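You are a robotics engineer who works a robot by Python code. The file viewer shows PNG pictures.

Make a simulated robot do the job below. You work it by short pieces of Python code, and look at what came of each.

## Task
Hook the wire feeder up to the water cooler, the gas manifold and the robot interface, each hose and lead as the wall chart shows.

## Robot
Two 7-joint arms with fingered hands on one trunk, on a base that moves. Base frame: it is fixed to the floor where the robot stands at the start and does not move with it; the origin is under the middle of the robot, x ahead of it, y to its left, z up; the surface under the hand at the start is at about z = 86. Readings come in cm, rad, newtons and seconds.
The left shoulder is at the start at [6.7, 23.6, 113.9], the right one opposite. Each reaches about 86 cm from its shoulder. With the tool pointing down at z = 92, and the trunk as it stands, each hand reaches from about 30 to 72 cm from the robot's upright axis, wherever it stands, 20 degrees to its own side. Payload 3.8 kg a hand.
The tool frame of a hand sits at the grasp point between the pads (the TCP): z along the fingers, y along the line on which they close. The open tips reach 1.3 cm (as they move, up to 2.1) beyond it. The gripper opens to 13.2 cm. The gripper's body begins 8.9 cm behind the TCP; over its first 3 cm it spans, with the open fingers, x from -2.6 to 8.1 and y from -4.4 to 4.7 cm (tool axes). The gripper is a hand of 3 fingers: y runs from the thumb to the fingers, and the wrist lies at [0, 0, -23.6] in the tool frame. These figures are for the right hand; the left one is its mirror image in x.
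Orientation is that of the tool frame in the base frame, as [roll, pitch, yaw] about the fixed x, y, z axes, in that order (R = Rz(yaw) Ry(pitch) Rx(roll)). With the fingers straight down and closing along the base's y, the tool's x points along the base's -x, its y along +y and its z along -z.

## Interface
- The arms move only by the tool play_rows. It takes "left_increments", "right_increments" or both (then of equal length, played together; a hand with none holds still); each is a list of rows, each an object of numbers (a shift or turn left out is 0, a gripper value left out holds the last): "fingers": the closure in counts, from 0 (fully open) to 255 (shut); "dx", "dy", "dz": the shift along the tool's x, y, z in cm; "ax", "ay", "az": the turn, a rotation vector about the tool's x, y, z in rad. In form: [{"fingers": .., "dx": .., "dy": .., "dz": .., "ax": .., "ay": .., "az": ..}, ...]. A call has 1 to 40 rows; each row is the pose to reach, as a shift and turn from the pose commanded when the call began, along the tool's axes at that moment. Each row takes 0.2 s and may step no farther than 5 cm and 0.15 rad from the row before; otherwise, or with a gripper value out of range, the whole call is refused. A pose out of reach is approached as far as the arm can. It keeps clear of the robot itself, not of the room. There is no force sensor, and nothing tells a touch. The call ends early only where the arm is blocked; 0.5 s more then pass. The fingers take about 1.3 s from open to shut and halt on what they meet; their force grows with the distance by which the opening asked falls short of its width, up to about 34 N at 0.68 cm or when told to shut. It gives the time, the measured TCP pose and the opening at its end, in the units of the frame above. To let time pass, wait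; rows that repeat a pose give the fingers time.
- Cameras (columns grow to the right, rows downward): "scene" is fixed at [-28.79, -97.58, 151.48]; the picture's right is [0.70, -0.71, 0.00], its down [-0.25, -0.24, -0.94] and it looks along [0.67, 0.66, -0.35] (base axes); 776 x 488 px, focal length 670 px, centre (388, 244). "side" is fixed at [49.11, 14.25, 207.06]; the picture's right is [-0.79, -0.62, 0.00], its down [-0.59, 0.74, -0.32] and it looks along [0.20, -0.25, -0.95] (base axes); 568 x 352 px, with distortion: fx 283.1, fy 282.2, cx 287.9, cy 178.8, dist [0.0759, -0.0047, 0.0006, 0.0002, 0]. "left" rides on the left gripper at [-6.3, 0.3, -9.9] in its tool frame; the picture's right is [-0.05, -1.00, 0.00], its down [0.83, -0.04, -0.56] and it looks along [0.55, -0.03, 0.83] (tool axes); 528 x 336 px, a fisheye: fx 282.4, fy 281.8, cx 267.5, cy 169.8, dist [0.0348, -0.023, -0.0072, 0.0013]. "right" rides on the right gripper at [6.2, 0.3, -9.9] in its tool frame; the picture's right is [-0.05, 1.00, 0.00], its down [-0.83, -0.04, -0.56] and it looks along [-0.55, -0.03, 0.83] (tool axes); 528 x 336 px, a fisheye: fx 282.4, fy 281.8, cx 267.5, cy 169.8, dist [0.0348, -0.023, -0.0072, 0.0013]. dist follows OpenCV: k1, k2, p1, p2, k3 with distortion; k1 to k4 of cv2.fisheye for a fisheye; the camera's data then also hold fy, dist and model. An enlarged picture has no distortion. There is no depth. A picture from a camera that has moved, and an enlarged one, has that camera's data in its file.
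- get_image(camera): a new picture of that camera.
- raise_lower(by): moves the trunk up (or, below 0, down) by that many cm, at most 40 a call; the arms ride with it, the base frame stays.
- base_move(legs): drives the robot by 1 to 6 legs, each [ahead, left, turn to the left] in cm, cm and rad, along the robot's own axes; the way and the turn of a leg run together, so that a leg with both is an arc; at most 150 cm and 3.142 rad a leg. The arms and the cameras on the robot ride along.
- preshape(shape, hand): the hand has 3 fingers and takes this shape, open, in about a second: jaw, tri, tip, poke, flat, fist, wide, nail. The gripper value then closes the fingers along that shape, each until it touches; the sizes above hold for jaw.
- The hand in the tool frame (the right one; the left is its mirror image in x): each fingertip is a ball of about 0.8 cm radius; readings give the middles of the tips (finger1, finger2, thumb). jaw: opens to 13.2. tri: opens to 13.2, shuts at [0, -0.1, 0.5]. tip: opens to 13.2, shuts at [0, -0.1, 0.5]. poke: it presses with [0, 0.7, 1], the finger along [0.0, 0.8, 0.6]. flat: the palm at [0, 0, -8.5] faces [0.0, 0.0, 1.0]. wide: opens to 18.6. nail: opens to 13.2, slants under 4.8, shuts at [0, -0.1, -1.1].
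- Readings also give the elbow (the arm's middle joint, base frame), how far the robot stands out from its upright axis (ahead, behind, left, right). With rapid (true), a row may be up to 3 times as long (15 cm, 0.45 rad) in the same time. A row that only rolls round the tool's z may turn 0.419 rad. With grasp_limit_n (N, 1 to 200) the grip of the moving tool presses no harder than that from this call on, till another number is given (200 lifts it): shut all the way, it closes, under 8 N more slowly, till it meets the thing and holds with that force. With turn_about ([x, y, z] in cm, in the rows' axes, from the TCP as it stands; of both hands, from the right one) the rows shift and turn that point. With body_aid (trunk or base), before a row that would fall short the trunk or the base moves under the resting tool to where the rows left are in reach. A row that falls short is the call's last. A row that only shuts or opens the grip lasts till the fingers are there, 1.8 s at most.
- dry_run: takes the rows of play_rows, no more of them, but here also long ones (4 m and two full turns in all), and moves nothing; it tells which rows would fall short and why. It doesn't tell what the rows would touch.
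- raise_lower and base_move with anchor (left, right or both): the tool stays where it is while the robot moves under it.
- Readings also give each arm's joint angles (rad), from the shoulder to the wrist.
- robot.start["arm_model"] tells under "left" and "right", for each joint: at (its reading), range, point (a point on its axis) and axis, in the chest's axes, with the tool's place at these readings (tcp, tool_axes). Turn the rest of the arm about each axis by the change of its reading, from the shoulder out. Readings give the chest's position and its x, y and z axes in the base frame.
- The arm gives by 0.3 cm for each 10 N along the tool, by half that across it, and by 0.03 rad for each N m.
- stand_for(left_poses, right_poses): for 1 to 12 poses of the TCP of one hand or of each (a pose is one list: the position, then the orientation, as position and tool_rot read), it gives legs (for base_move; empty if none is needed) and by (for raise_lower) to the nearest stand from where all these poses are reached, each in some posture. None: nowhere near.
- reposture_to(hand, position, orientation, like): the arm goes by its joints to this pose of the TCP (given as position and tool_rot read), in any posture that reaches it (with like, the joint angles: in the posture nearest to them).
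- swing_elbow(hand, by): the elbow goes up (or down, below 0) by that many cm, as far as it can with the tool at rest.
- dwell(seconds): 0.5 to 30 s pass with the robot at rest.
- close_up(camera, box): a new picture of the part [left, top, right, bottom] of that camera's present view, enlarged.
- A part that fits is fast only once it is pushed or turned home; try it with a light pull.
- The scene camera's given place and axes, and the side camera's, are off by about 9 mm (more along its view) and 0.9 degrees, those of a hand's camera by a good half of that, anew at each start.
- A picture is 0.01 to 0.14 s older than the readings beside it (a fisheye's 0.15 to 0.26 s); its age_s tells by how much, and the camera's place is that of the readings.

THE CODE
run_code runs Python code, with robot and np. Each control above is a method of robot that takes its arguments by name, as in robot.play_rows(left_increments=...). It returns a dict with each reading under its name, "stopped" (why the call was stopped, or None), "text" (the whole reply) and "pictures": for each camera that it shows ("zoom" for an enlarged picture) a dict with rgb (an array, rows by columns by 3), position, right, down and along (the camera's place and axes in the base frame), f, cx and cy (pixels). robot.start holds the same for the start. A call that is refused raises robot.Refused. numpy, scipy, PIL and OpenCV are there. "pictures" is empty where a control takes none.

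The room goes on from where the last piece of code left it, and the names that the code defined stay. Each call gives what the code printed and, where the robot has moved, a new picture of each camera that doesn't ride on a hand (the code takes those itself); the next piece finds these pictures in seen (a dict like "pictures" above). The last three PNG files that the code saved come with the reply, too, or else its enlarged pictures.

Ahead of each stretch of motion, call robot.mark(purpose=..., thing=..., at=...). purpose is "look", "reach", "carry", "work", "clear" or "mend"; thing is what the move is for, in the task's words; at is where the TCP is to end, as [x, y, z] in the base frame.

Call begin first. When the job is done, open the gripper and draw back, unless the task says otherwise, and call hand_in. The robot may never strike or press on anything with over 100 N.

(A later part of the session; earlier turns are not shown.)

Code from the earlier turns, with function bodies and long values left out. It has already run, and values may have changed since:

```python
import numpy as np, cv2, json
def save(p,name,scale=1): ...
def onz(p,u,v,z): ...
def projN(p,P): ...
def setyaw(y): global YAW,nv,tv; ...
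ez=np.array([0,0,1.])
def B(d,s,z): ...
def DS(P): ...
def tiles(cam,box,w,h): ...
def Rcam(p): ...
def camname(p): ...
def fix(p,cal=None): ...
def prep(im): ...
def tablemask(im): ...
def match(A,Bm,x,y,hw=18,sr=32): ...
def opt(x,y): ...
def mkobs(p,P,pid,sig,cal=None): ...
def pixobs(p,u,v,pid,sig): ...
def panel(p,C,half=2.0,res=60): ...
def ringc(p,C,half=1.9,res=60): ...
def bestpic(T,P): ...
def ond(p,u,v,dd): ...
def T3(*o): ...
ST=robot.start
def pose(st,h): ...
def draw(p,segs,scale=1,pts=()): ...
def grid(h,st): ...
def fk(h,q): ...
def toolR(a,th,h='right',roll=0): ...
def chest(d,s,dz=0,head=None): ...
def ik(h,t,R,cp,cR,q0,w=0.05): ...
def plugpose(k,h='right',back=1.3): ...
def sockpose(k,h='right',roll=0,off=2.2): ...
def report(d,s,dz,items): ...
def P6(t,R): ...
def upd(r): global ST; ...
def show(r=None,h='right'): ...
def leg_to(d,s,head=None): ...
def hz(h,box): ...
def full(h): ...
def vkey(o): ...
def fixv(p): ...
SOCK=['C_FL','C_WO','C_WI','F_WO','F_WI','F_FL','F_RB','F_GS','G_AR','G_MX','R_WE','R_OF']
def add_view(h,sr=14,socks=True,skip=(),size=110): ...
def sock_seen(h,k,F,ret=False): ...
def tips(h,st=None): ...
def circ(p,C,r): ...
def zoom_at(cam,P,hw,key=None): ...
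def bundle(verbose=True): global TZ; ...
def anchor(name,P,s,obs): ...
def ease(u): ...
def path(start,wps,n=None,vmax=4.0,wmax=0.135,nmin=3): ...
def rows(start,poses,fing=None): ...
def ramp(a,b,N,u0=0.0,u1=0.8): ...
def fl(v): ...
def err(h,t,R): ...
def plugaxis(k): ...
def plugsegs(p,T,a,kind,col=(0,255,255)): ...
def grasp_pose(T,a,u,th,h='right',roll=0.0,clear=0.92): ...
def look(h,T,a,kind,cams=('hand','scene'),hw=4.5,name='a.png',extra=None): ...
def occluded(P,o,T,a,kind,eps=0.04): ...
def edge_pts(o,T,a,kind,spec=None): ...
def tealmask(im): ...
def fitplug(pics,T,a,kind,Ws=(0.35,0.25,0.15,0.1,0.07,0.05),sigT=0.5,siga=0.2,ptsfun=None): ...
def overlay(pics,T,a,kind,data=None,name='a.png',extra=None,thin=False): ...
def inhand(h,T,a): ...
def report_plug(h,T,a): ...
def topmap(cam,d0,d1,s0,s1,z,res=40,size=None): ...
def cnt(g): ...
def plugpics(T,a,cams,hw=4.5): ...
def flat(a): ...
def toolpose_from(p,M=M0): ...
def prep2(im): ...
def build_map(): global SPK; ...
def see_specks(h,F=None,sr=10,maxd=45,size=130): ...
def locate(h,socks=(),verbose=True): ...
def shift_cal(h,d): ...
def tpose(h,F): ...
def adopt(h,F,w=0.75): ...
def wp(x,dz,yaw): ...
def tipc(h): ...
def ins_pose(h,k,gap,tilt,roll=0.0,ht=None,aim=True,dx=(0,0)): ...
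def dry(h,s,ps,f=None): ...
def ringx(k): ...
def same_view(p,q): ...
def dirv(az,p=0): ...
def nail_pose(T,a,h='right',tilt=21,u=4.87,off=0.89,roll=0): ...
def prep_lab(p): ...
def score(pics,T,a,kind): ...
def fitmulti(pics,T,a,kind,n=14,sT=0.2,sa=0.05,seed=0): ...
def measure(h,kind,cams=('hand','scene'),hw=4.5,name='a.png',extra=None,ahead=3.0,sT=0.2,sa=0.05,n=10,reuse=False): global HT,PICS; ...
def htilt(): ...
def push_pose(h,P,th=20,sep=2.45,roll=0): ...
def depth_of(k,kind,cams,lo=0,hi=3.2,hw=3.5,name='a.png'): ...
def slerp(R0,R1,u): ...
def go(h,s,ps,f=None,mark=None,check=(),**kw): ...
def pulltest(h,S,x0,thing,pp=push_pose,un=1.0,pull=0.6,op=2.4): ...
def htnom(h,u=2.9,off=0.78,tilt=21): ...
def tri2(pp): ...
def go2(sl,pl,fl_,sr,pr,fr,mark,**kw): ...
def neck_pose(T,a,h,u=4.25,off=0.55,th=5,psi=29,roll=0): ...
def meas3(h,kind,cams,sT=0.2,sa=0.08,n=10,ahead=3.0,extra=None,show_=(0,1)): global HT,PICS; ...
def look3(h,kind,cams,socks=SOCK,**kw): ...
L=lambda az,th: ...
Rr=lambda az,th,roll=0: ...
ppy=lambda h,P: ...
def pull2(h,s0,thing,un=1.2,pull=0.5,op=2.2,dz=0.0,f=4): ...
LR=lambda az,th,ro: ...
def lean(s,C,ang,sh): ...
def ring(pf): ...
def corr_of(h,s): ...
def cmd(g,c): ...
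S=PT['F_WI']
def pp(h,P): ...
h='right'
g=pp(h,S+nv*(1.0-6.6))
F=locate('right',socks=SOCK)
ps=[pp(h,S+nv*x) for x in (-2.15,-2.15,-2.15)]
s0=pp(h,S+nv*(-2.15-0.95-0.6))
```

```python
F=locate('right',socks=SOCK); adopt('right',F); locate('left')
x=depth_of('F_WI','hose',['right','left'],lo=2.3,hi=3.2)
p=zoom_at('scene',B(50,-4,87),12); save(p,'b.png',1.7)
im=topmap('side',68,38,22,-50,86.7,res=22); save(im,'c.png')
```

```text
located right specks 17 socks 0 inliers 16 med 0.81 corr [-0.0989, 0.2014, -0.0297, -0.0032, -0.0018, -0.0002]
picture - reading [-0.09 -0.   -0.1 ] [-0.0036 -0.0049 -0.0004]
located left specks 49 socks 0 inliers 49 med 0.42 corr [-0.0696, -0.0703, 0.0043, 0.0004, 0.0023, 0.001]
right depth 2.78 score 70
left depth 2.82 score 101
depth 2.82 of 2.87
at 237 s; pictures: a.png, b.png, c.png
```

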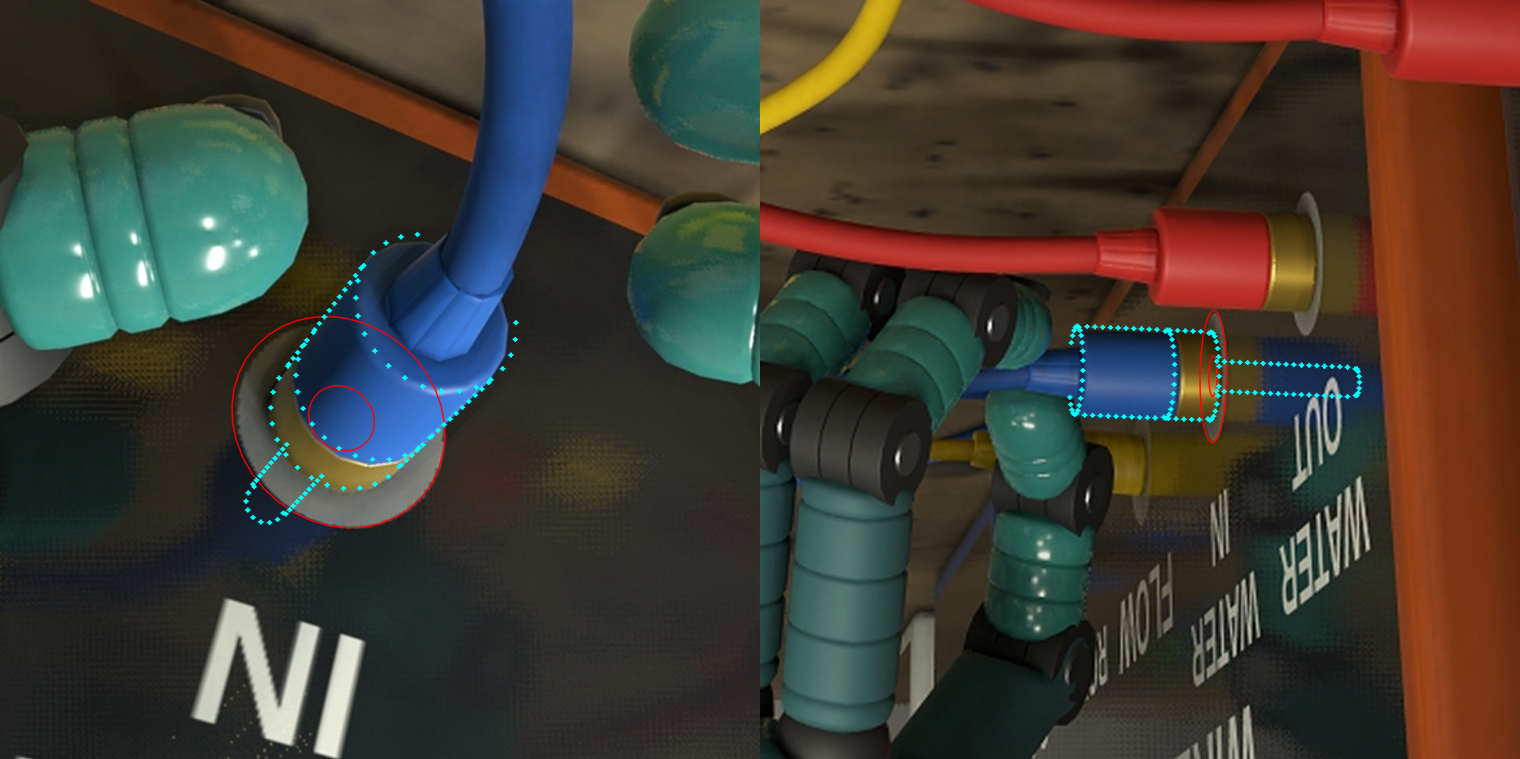

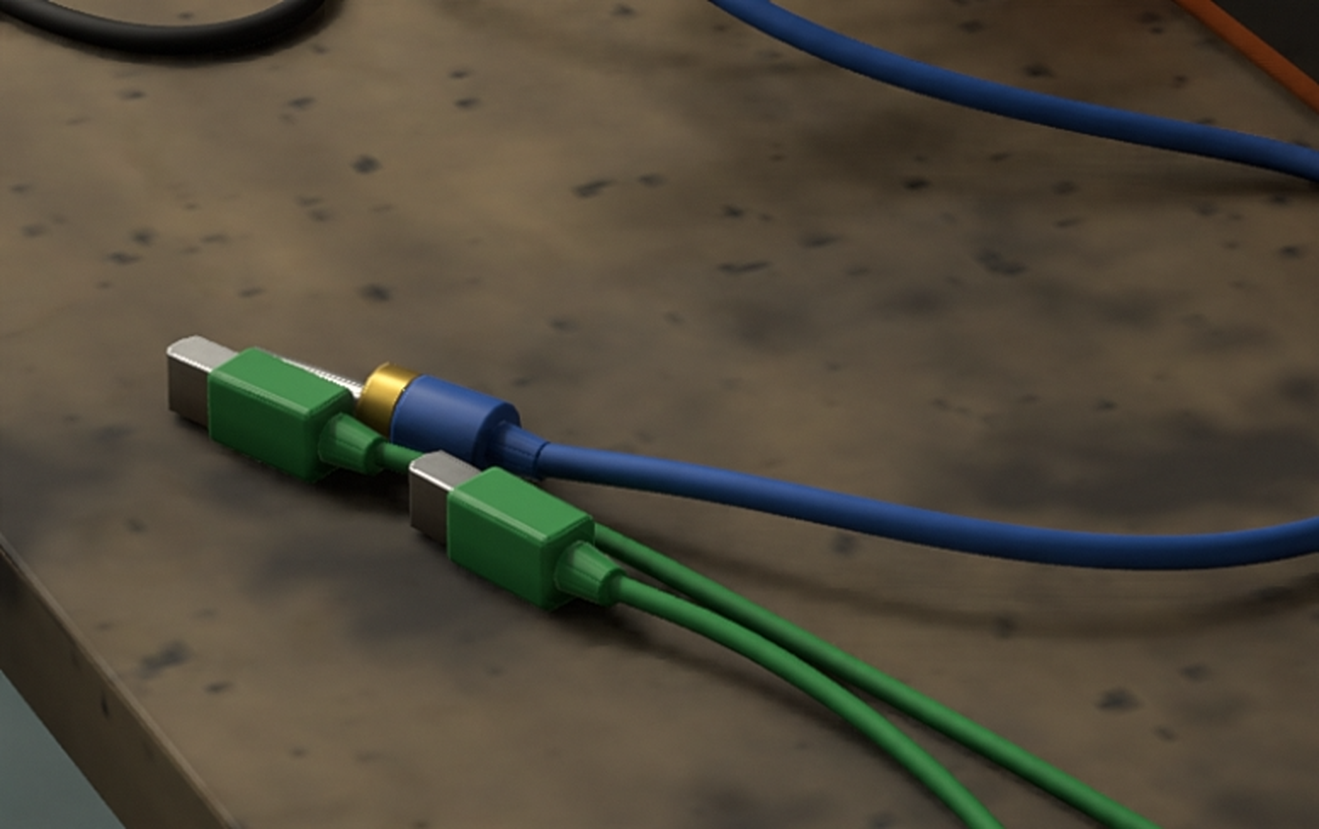

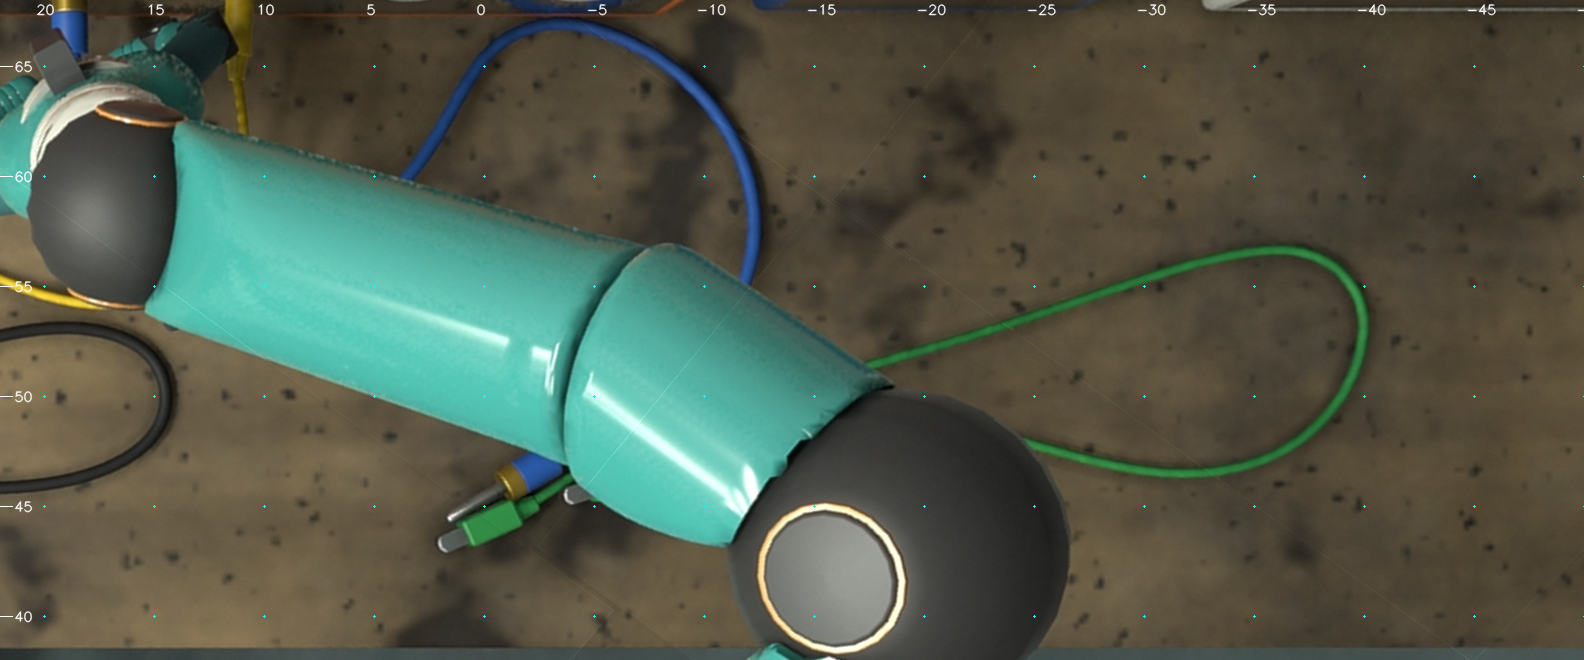

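```python
h='right'
T=B(44.5,1.6,86.9); a=dirv(122,0)
pics=[zoom_at('scene',T-a*3,6),zoom_at('side',T-a*3,6)]
T,a=fitmulti(pics,T,a,'hose',14,0.3,0.08); v=DS(a); print(DS(T).round(2),DS(T-a*4.2).round(2),'az %.1f pitch %.1f'%(np.degrees(np.arctan2(v[1],v[0])),np.degrees(np.arcsin(v[2]))))
overlay(pics,T,a,'hose',name='a.png'); Tb1,ab1=T,a
af=flat(a); Tn=T-a*4.2+af*4.2
g=nail_pose(Tn+ez*3.2,af,h,8,5.1,1.1,np.radians(10))
w=[(s0[0]+ez*3.5-nv*1.5,s0[1]),(B(54,12,97),Rr(60,14,3)),(g[0]+ez*3+tv*2,Rr(112,9,9)),g]
ps=path(s0,w)+[g]*2; print(len(ps))
r=go(h,s0,ps,[None]*4+[cnt(1.3)]*(len(ps)-4),mark=('reach','blue hose: second plug',g[0]-ez*3.2))
if r: s0=g
```

```text
scores [169, 167, 166, 165, 165, 164] spread [0.0, 0.15, 0.26, 0.2, 0.06, 0.21]
[44.27  1.54 86.51] [46.52 -2.01 86.71] az 122.3 pitch -2.8
21
t=241.6 right stopped: None DS [46.6  -2.57 89.87] gap 1.26 q [ 2.13  1.52 -2.    2.03 -1.19  1.27  0.21] elbow [ 31. -22. 125.] tips [[1.23, 1.38, -1.09], [-1.22, 1.56, -1.13], [0.03, -1.58, -1.19]]
([-0.25, 0.11, -0.04], [0.0061, 0.0006, -0.0014])
at 242 s; pictures: scene, side, a.png
```

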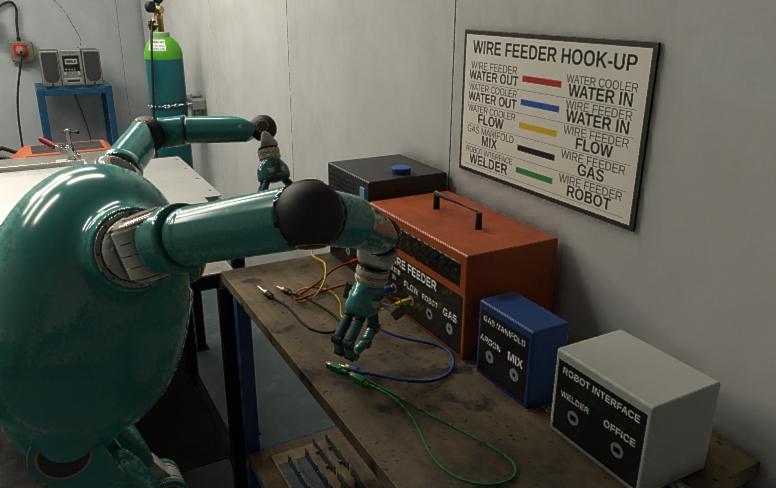

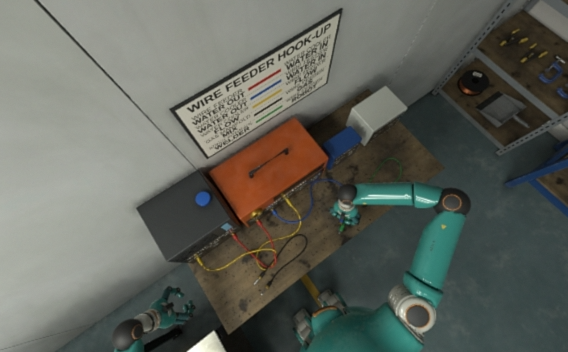

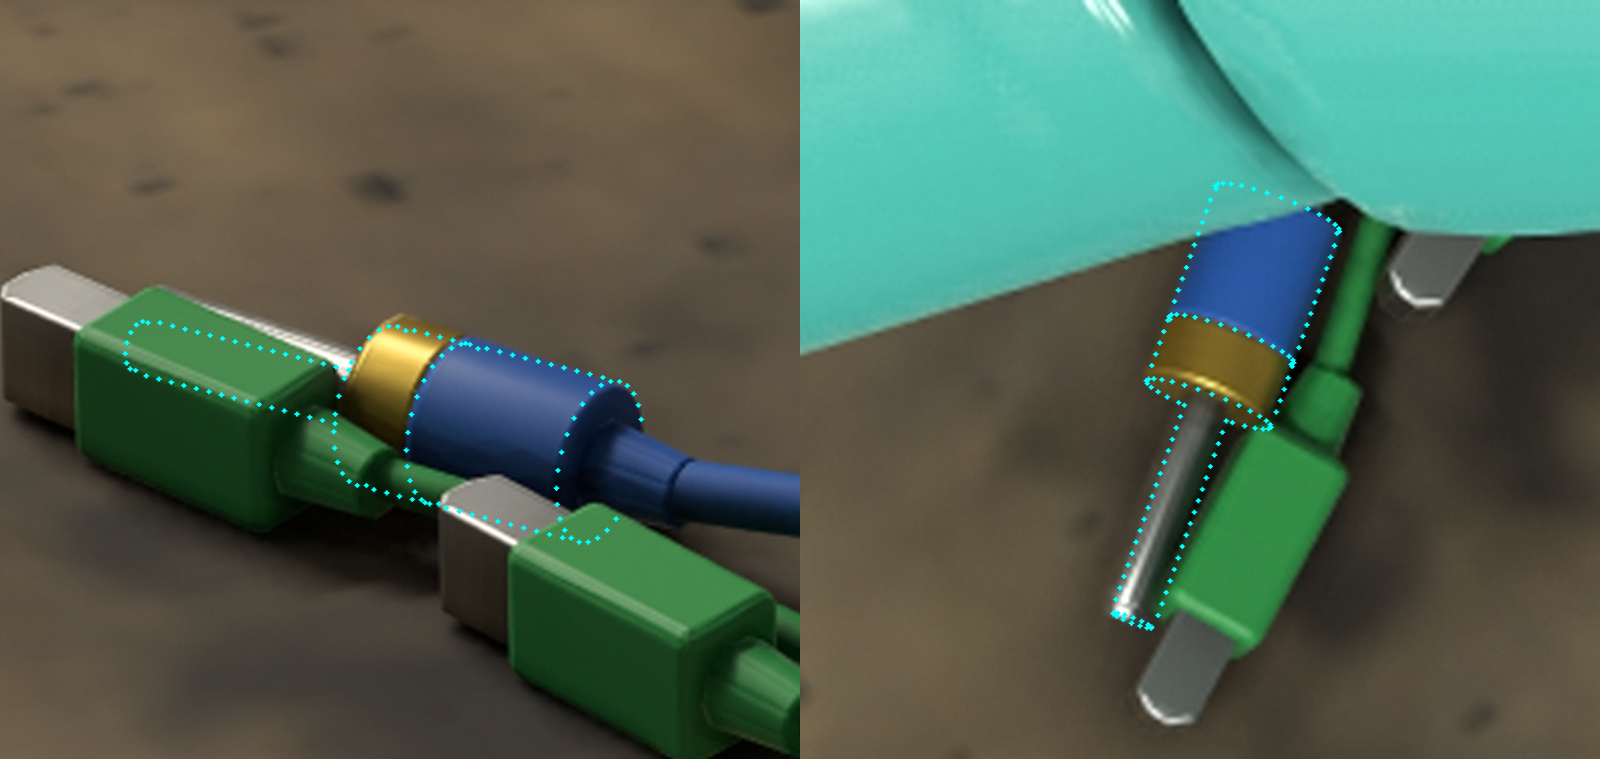

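```python
HT=inhand(h,Tb1,ab1); T,a=look3(h,'hose',['right','scene'],socks=(),sT=0.15,sa=0.04,extra=tipc(h))
im=topmap('right',54,39,6,-12,87.0,res=60); save(im,'b.png')
```

```text
picture - reading [-0.1  -0.13  0.03] [0.0025 0.0014 0.0009]
scores [197, 197, 196, 195, 194, 194] spread [0.0, 0.01, 0.01, 0.01, 0.01, 0.02]
tip [44.36  1.62 86.71] az 121.1 pitch -0.5 | in hand [-4.29 -1.    3.72] tilt 8.6 yaw -1.3
   finger u 6.23 lateral 2.24 above 3.88   finger u 3.82 lateral 2.48 above 4.28   finger u 4.99 lateral -0.69 above 4.16
at 242 s; pictures: a.png, b.png
```

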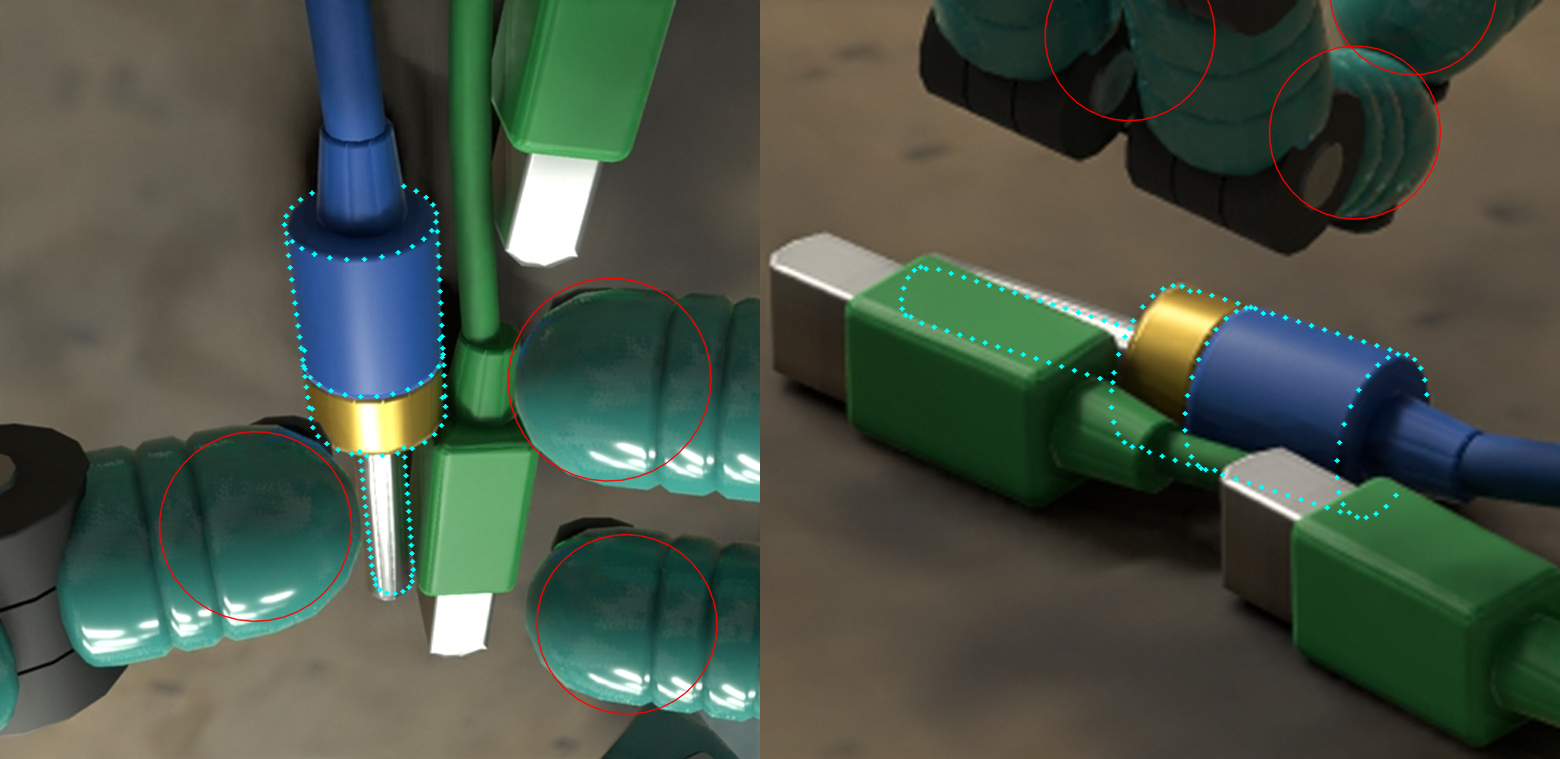

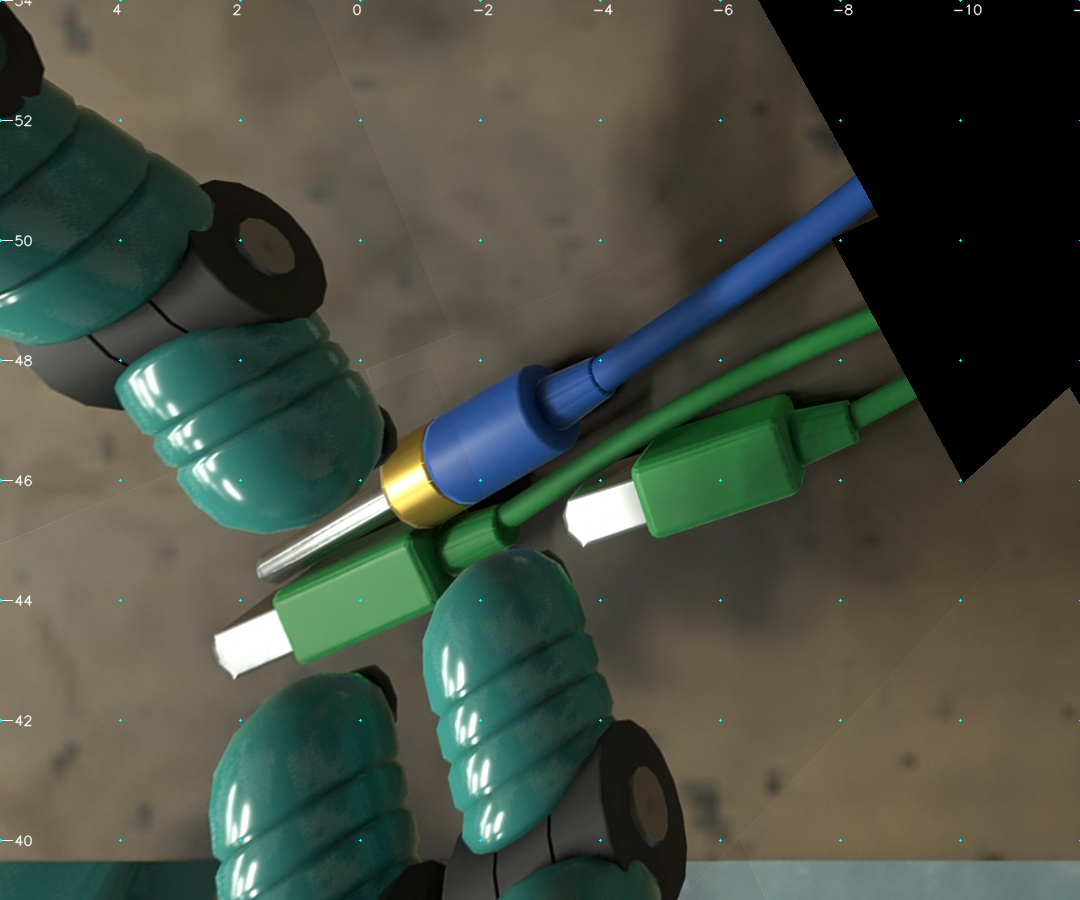

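```python
h='right'; c=corr_of(h,s0); af=flat(a); lat=np.cross(ez,af); Tn=T-a*4.2+af*4.2; Tn[2]=86.78
def fing_pose(P,R,i=1): return P-R@np.array(ST[h+'_fingertips'][i]),R
R1=toolR(af,np.radians(-11),h,np.radians(10))
P1=Tn-af*4.4+lat*1.55; P1[2]=88.05
g1=fing_pose(P1,R1)
for v in ST[h+'_fingertips']:
    w=g1[0]+R1@np.array(v)-Tn; print('u %.2f lat %.2f z %.2f'%(-w@af,w@lat,w[2]+86.78))
g2=fing_pose(P1-lat*2.4,toolR(dirv(118,0),np.radians(-9),h,np.radians(9)))
g3=fing_pose(P1-lat*5.3-ez*0.3,toolR(dirv(112,0),np.radians(2),h,np.radians(3)))
g1,g2,g3=[cmd(x,c) for x in (g1,g2,g3)]
ps=path(s0,[(g1[0]+ez*1.0,g1[1]),g1],n=6)+[g1]
r=go(h,s0,ps,mark=('reach','blue hose: second plug'),check=[g2,g3])
if r: s0=g1
```

```text
u 6.81 lat 1.30 z 88.44
u 4.40 lat 1.55 z 88.05
u 5.62 lat -1.59 z 87.80
t=243.3 right stopped: None DS [47.29 -3.28 87.11] gap 1.26 q [ 2.18  1.38 -2.1   2.19 -1.56  1.26  0.59] elbow [ 35. -19. 125.] tips [[1.23, 1.38, -1.09], [-1.22, 1.56, -1.13], [0.03, -1.58, -1.19]]
([-0.25, 0.17, 0.18], [0.0053, -0.0, 0.0022])
at 243 s; pictures: scene, side
```

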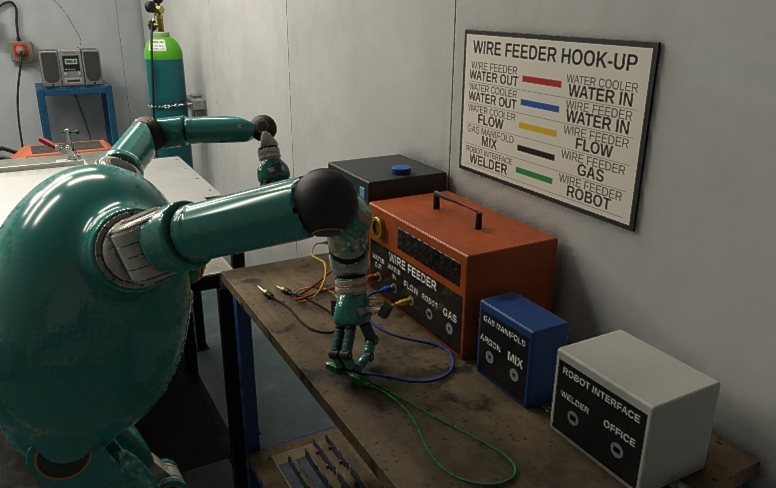

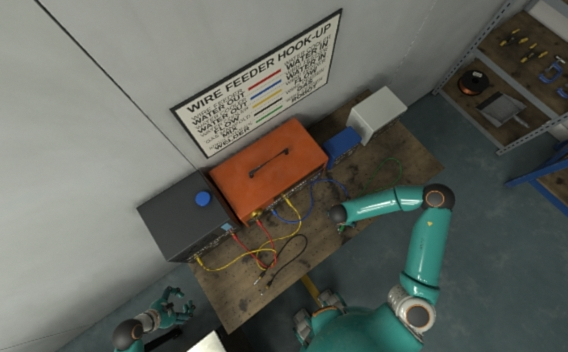

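```python
HT=inhand(h,T,a); T,a=look3(h,'hose',['right','scene'],socks=(),sT=0.1,sa=0.03,extra=tipc(h)); print([DS(x).round(2) for x in tips(h)])
```

```text
picture - reading [-0.13 -0.06 -0.14] [0.0005 0.0008 0.0016]
scores [138, 136, 134, 134, 131, 131] spread [0.0, 0.05, 0.04, 0.03, 0.07, 0.07]
tip [44.21  1.65 86.72] az 121.8 pitch 1.2 | in hand [-5.74 -0.08 -0.84] tilt -12.1 yaw 0.7
   finger u 6.75 lateral 1.55 above 1.66   finger u 4.34 lateral 1.69 above 1.20   finger u 5.59 lateral -1.43 above 1.52
[array([46.74, -4.76, 88.53]), array([45.28, -2.83, 88.14]), array([48.59, -2.23, 87.89])]
at 243 s; pictures: a.png
```

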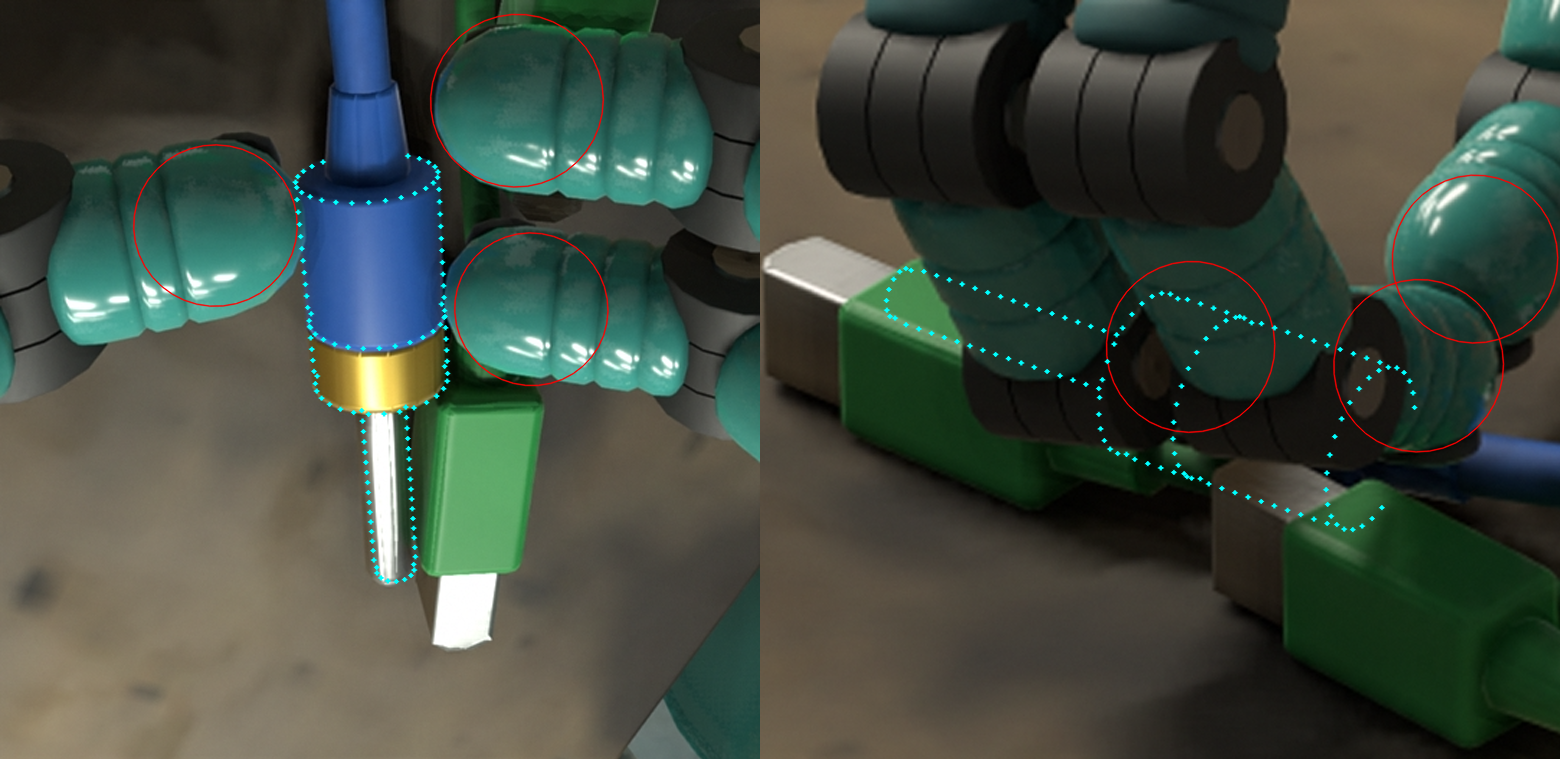

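```python
g2=(g2[0]-ez*0.25,g2[1]); g3=(g3[0]-ez*0.25,g3[1])
ps=path(s0,[(g1[0]-ez*0.12-lat*0.4,g1[1]),g2,g3],n=10)+[g3]*2
r=go(h,s0,ps,mark=('carry','blue hose: slide the plug clear of the green lead')); s0=g3
```

```text
t=245.9 right stopped: None DS [51.98 -0.52 86.33] gap 1.25 q [ 2.1   1.39 -2.02  1.98 -1.34  1.09  0.48] elbow [ 35. -19. 124.] tips [[1.23, 1.38, -1.09], [-1.22, 1.56, -1.13], [0.03, -1.58, -1.19]]
([-0.01, 0.23, 0.07], [0.0024, 0.0047, 0.0045])
at 246 s; pictures: scene, side
```

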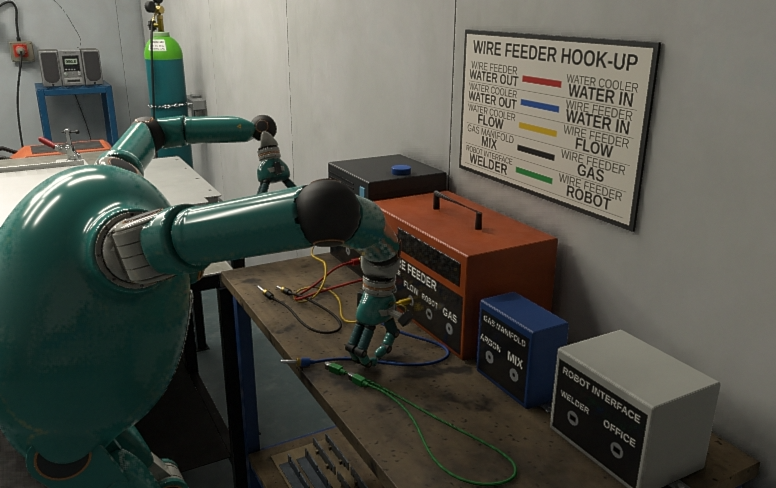

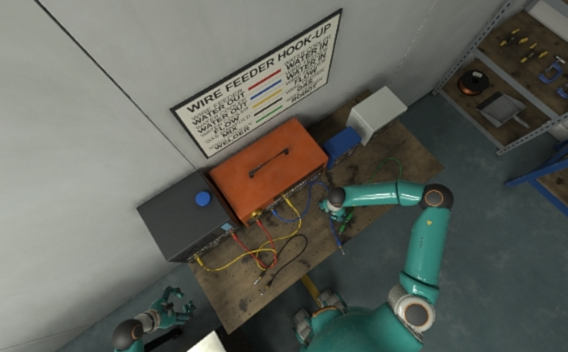

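```python
HT=htnom(h,5.5,1.0,2); T,a=look3(h,'hose',['right','scene'],socks=(),sT=0.35,sa=0.12,n=16,extra=tipc(h)); print([DS(x).round(2) for x in tips(h)])
```

```text
picture - reading [-0.23 -0.07 -0.08] [ 0.0032 -0.0021 -0.0009]
scores [77, 68, 68, 67, 65, 65] spread [0.0, 3.01, 0.8, 2.71, 0.6, 1.04]
tip [50.62  3.57 87.26] az 109.2 pitch 13.1 | in hand [-4.31 -0.42 -0.87] tilt -11.4 yaw -2.3
   finger u 5.46 lateral 1.58 above 1.30   finger u 3.06 lateral 1.85 above 0.86   finger u 4.14 lateral -1.33 above 1.14
[array([51.07, -2.24, 87.4 ]), array([ 4.998e+01, -4.000e-02,  8.753e+01]), array([ 5.335e+01, -1.000e-02,  8.737e+01])]
at 246 s; pictures: a.png
```

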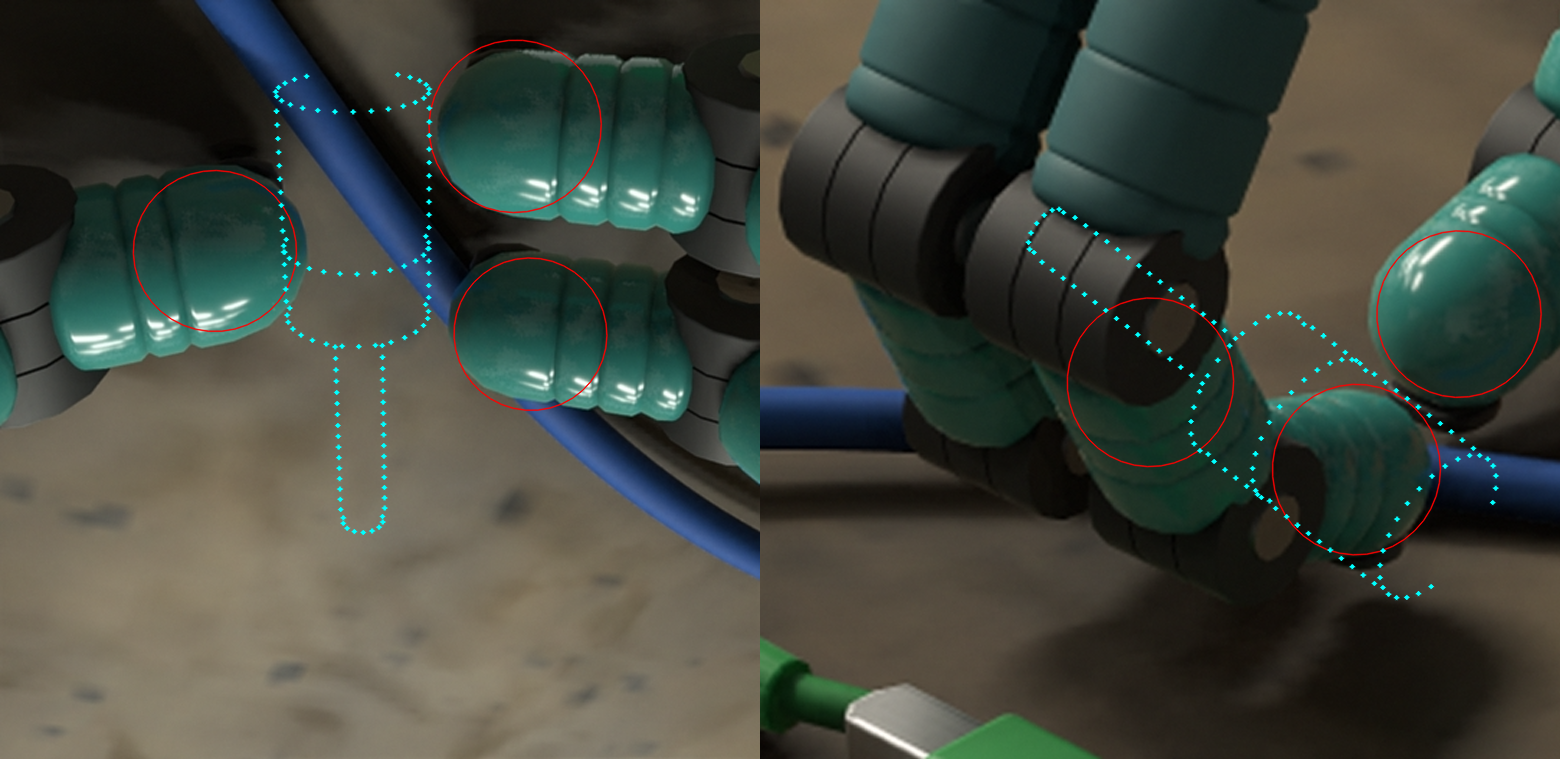

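```python
p=zoom_at('scene',B(46,2,87),16); save(p,'b.png',1.7)
im=topmap('side',68,32,24,-22,86.7,res=26); save(im,'c.png')
save(full('right'),'a.png',2)
```

```text
at 246 s; pictures: b.png, c.png, a.png
```

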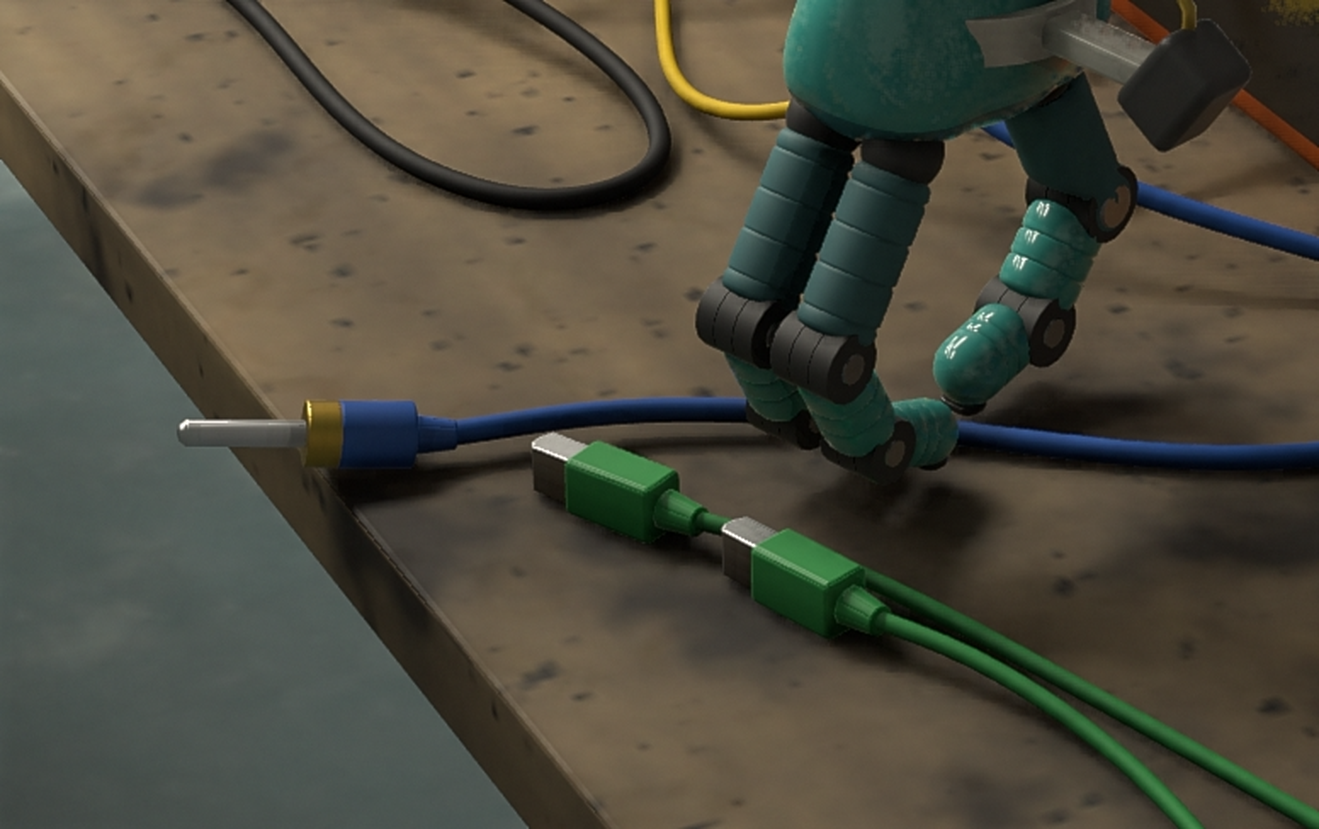

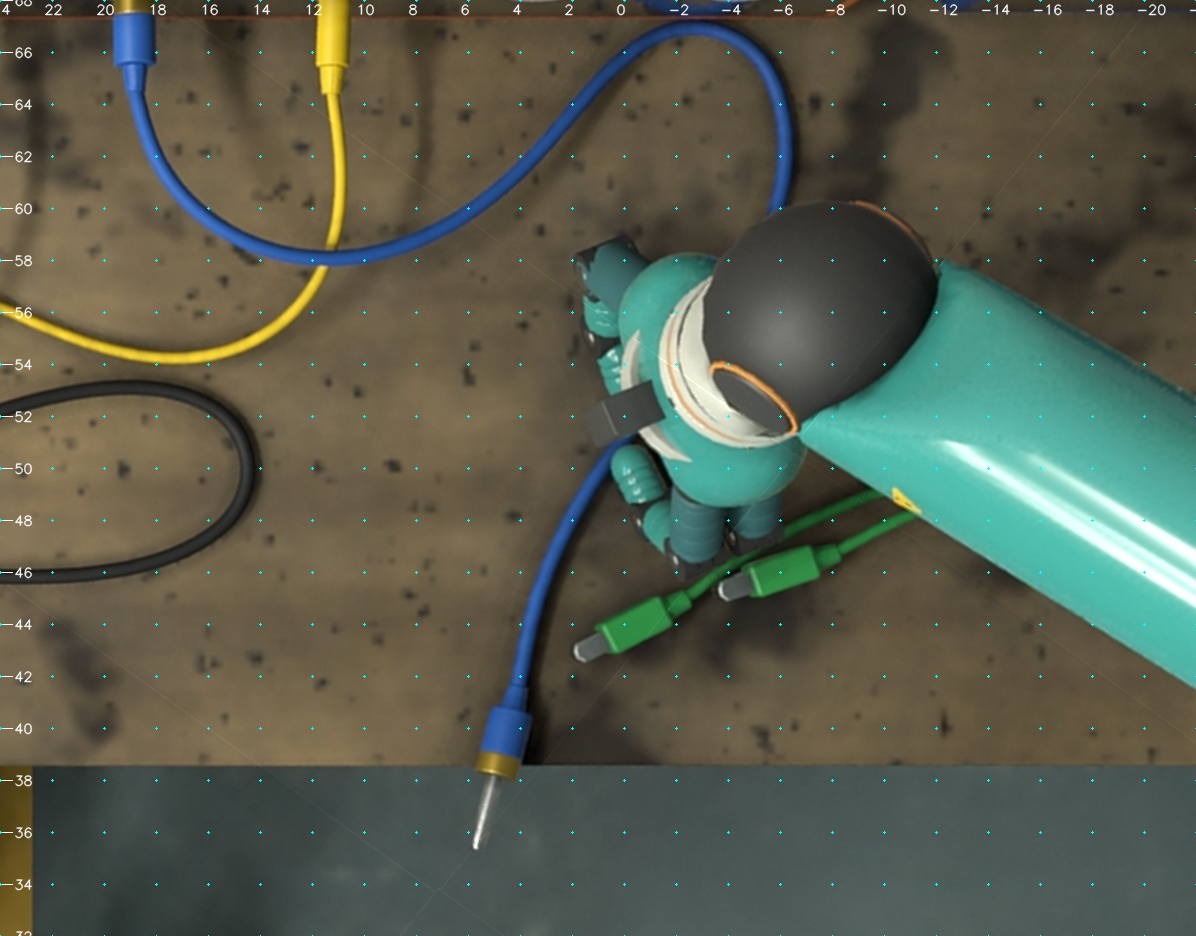

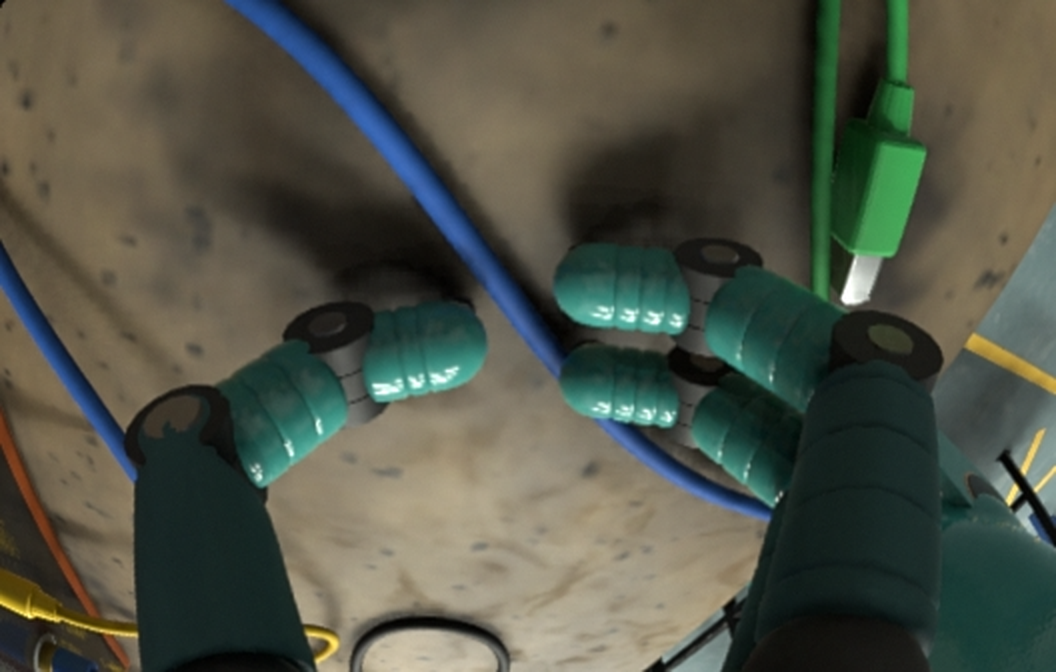

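```python
from scipy import ndimage as ndi
def cmask(p,col):
    x=p['rgb'].astype(float); r,g,b=x[...,0],x[...,1],x[...,2]
    if col=='blue': m=(b>r*1.5+8)&(b>g*1.3+4)
    if col=='green': m=(g>r*1.5+5)&(g>b*1.45+5)
    if col=='yellow': m=(r>b*2.5+20)&(g>b*2+15)&(g>r*0.65)
    if col=='red': m=(r>g*2.2+15)&(r>b*2.2+15)
    if col=='black': m=(np.abs(r-b)<7)&(r<62)
    return ndi.binary_opening(m,iterations=1)
def projP(pf,P):
    D=np.atleast_2d(P)-np.array(pf['position']); z=D@np.array(pf['along'])
    return np.stack([pf['cx']+pf['f']*(D@np.array(pf['right']))/z,pf['cy']+pf['f']*(D@np.array(pf['down']))/z],1),z
def trace(pics,col,pts,rad=0.28,zr=(86.2,93),w=1.5):
    "pts: rough (d,s) along the lead; gives (d,s,z) for each"
    M=[]
    for p in pics:
        m=cmask(p,col); M.append((fixv(p),ndi.distance_transform_edt(m)-ndi.distance_transform_edt(~m)))
    pts=np.array(pts,float); out=[]
    for i,q in enumerate(pts):
        tg=pts[min(i+1,len(pts)-1)]-pts[max(i-1,0)]; n=np.array([-tg[1],tg[0]])/np.linalg.norm(tg)
        L_,Z_=np.meshgrid(np.arange(-w,w,0.04),np.arange(*zr,0.04)); P=(q[0]+L_.ravel()*n[0])[:,None]*nv+(q[1]+L_.ravel()*n[1])[:,None]*tv+Z_.ravel()[:,None]*ez
        sc=[]
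        for pf,dt in M:
            uv,z=projP(pf,P); v=ndi.map_coordinates(dt,[uv[:,1],uv[:,0]],order=1,cval=-99)*z/pf['f']; sc.append(np.clip(v,-0.25,rad))
        sc=np.array(sc); k=np.argmax(sc.sum(0)); out.append(DS(P[k])); print(DS(P[k]).round(2),sc[:,k].round(2))
    return np.array(out)
pics=[zoom_at('scene',B(47,1,87),14),zoom_at('side',B(47,1,87),14),zoom_at('right',B(50.5,0,87),7.5)]
tr=trace(pics,'blue',[(56,-3.5),(54,-2.2),(52,-0.8),(50,0.8),(48,2.0),(46,3.0),(44,3.7),(42,4.1)],zr=(86.2,89))
T=B(35.4,5.7,86.8); a=dirv(169,0)
pics=[zoom_at('scene',T-a*3,6),zoom_at('side',T-a*3,6)]
T,a=fitmulti(pics,T,a,'hose',14,0.3,0.08); v=DS(a); print(DS(T).round(2),DS(T-a*4.2).round(2),'az %.1f pitch %.1f'%(np.degrees(np.arctan2(v[1],v[0])),np.degrees(np.arcsin(v[2]))))
overlay(pics,T,a,'hose',name='a.png'); Tb1,ab1=T,a
```

```text
[55.84 -3.75 86.28] [ 0.28 -0.25  0.28]
[53.92 -2.32 86.4 ] [ 0.28 -0.25  0.28]
[52.08 -0.69 86.2 ] [-0.25 -0.25  0.28]
[50.01  0.82 86.2 ] [-0.25  0.28 -0.25]
[48.03  2.05 86.68] [0.24 0.28 0.28]
[46.01  3.02 86.68] [0.25 0.28 0.25]
[43.97  3.6  86.72] [0.25 0.28 0.25]
[41.99  4.04 86.68] [0.25 0.28 0.11]
scores [246, 245, 245, 244, 244, 242] spread [0.0, 0.01, 0.44, 0.44, 0.45, 0.49]
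[35.53  6.07 87.21] [39.49  4.69 86.89] az 160.7 pitch 4.4
at 246 s; pictures: a.png
```

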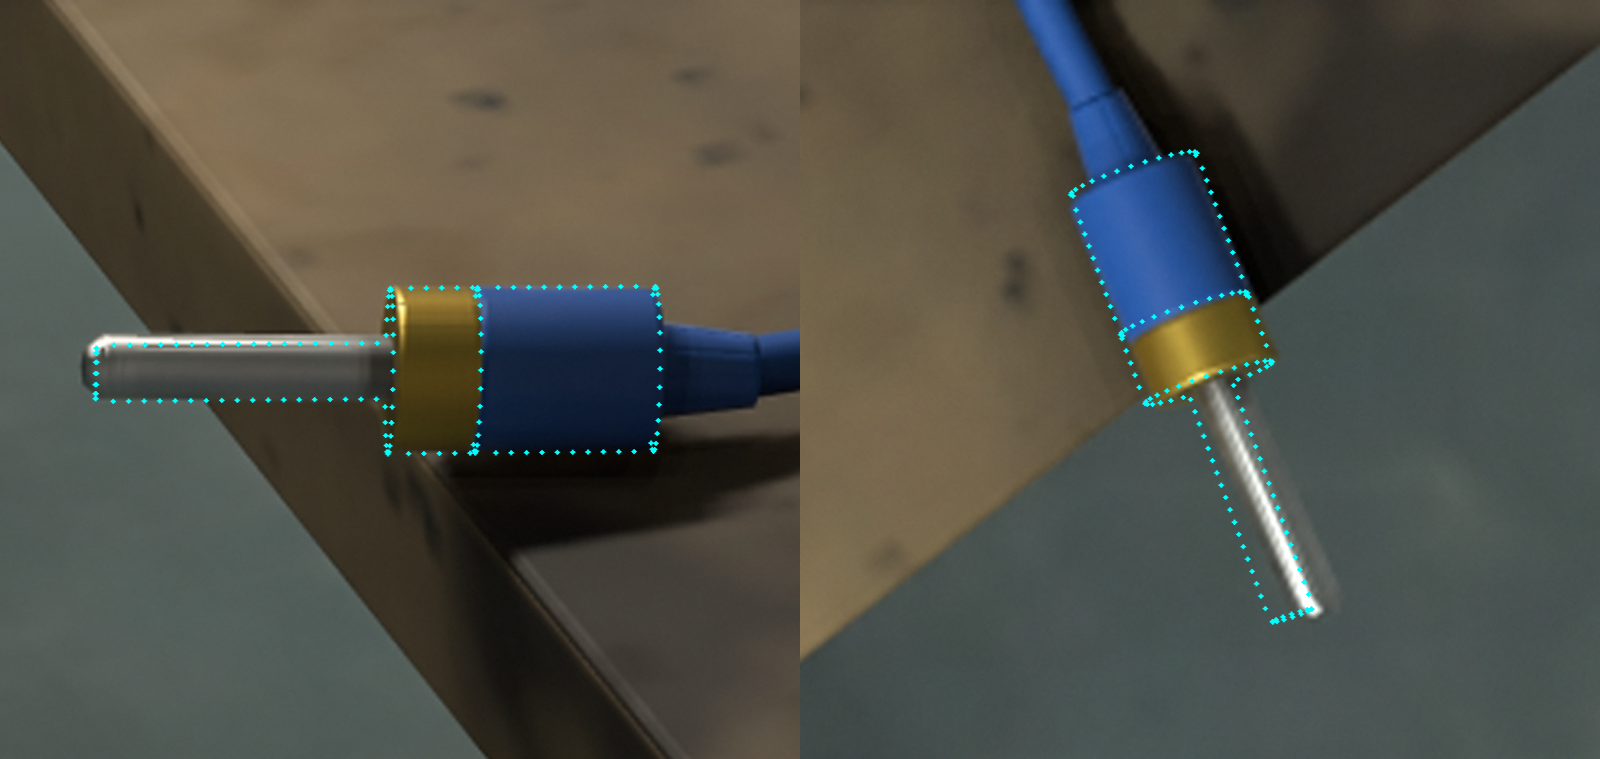

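```python
h='right'; c=corr_of(h,s0)
def guide(d,s,az,z=87.45,tilt=0,roll=3):
    af=dirv(az,0); R=toolR(af,np.radians(tilt),h,np.radians(roll)); return cmd(fing_pose(B(d,s,z)+np.cross(ez,af)*0.72,R),c)
g=guide(45.6,4.9,148)
ps=path(s0,[guide(48.2,2.9,131),g],n=9)+[g]*2
r=go(h,s0,ps,mark=('mend','blue hose: run the fingers along it to the plug'),check=[guide(41,7.5,160),guide(38,8.5,165,tilt=8)])
if r: s0=g
```

```text
t=248.2 right stopped: None DS [47.04  4.92 86.18] gap 1.25 q [ 2.11  1.31 -1.99  2.21 -1.51  1.09  0.22] elbow [ 37. -18. 125.] tips [[1.23, 1.38, -1.09], [-1.22, 1.56, -1.13], [0.03, -1.58, -1.19]]
([-0.2, 0.18, -0.05], [0.0073, 0.0017, 0.0021])
at 248 s; pictures: scene, side
```

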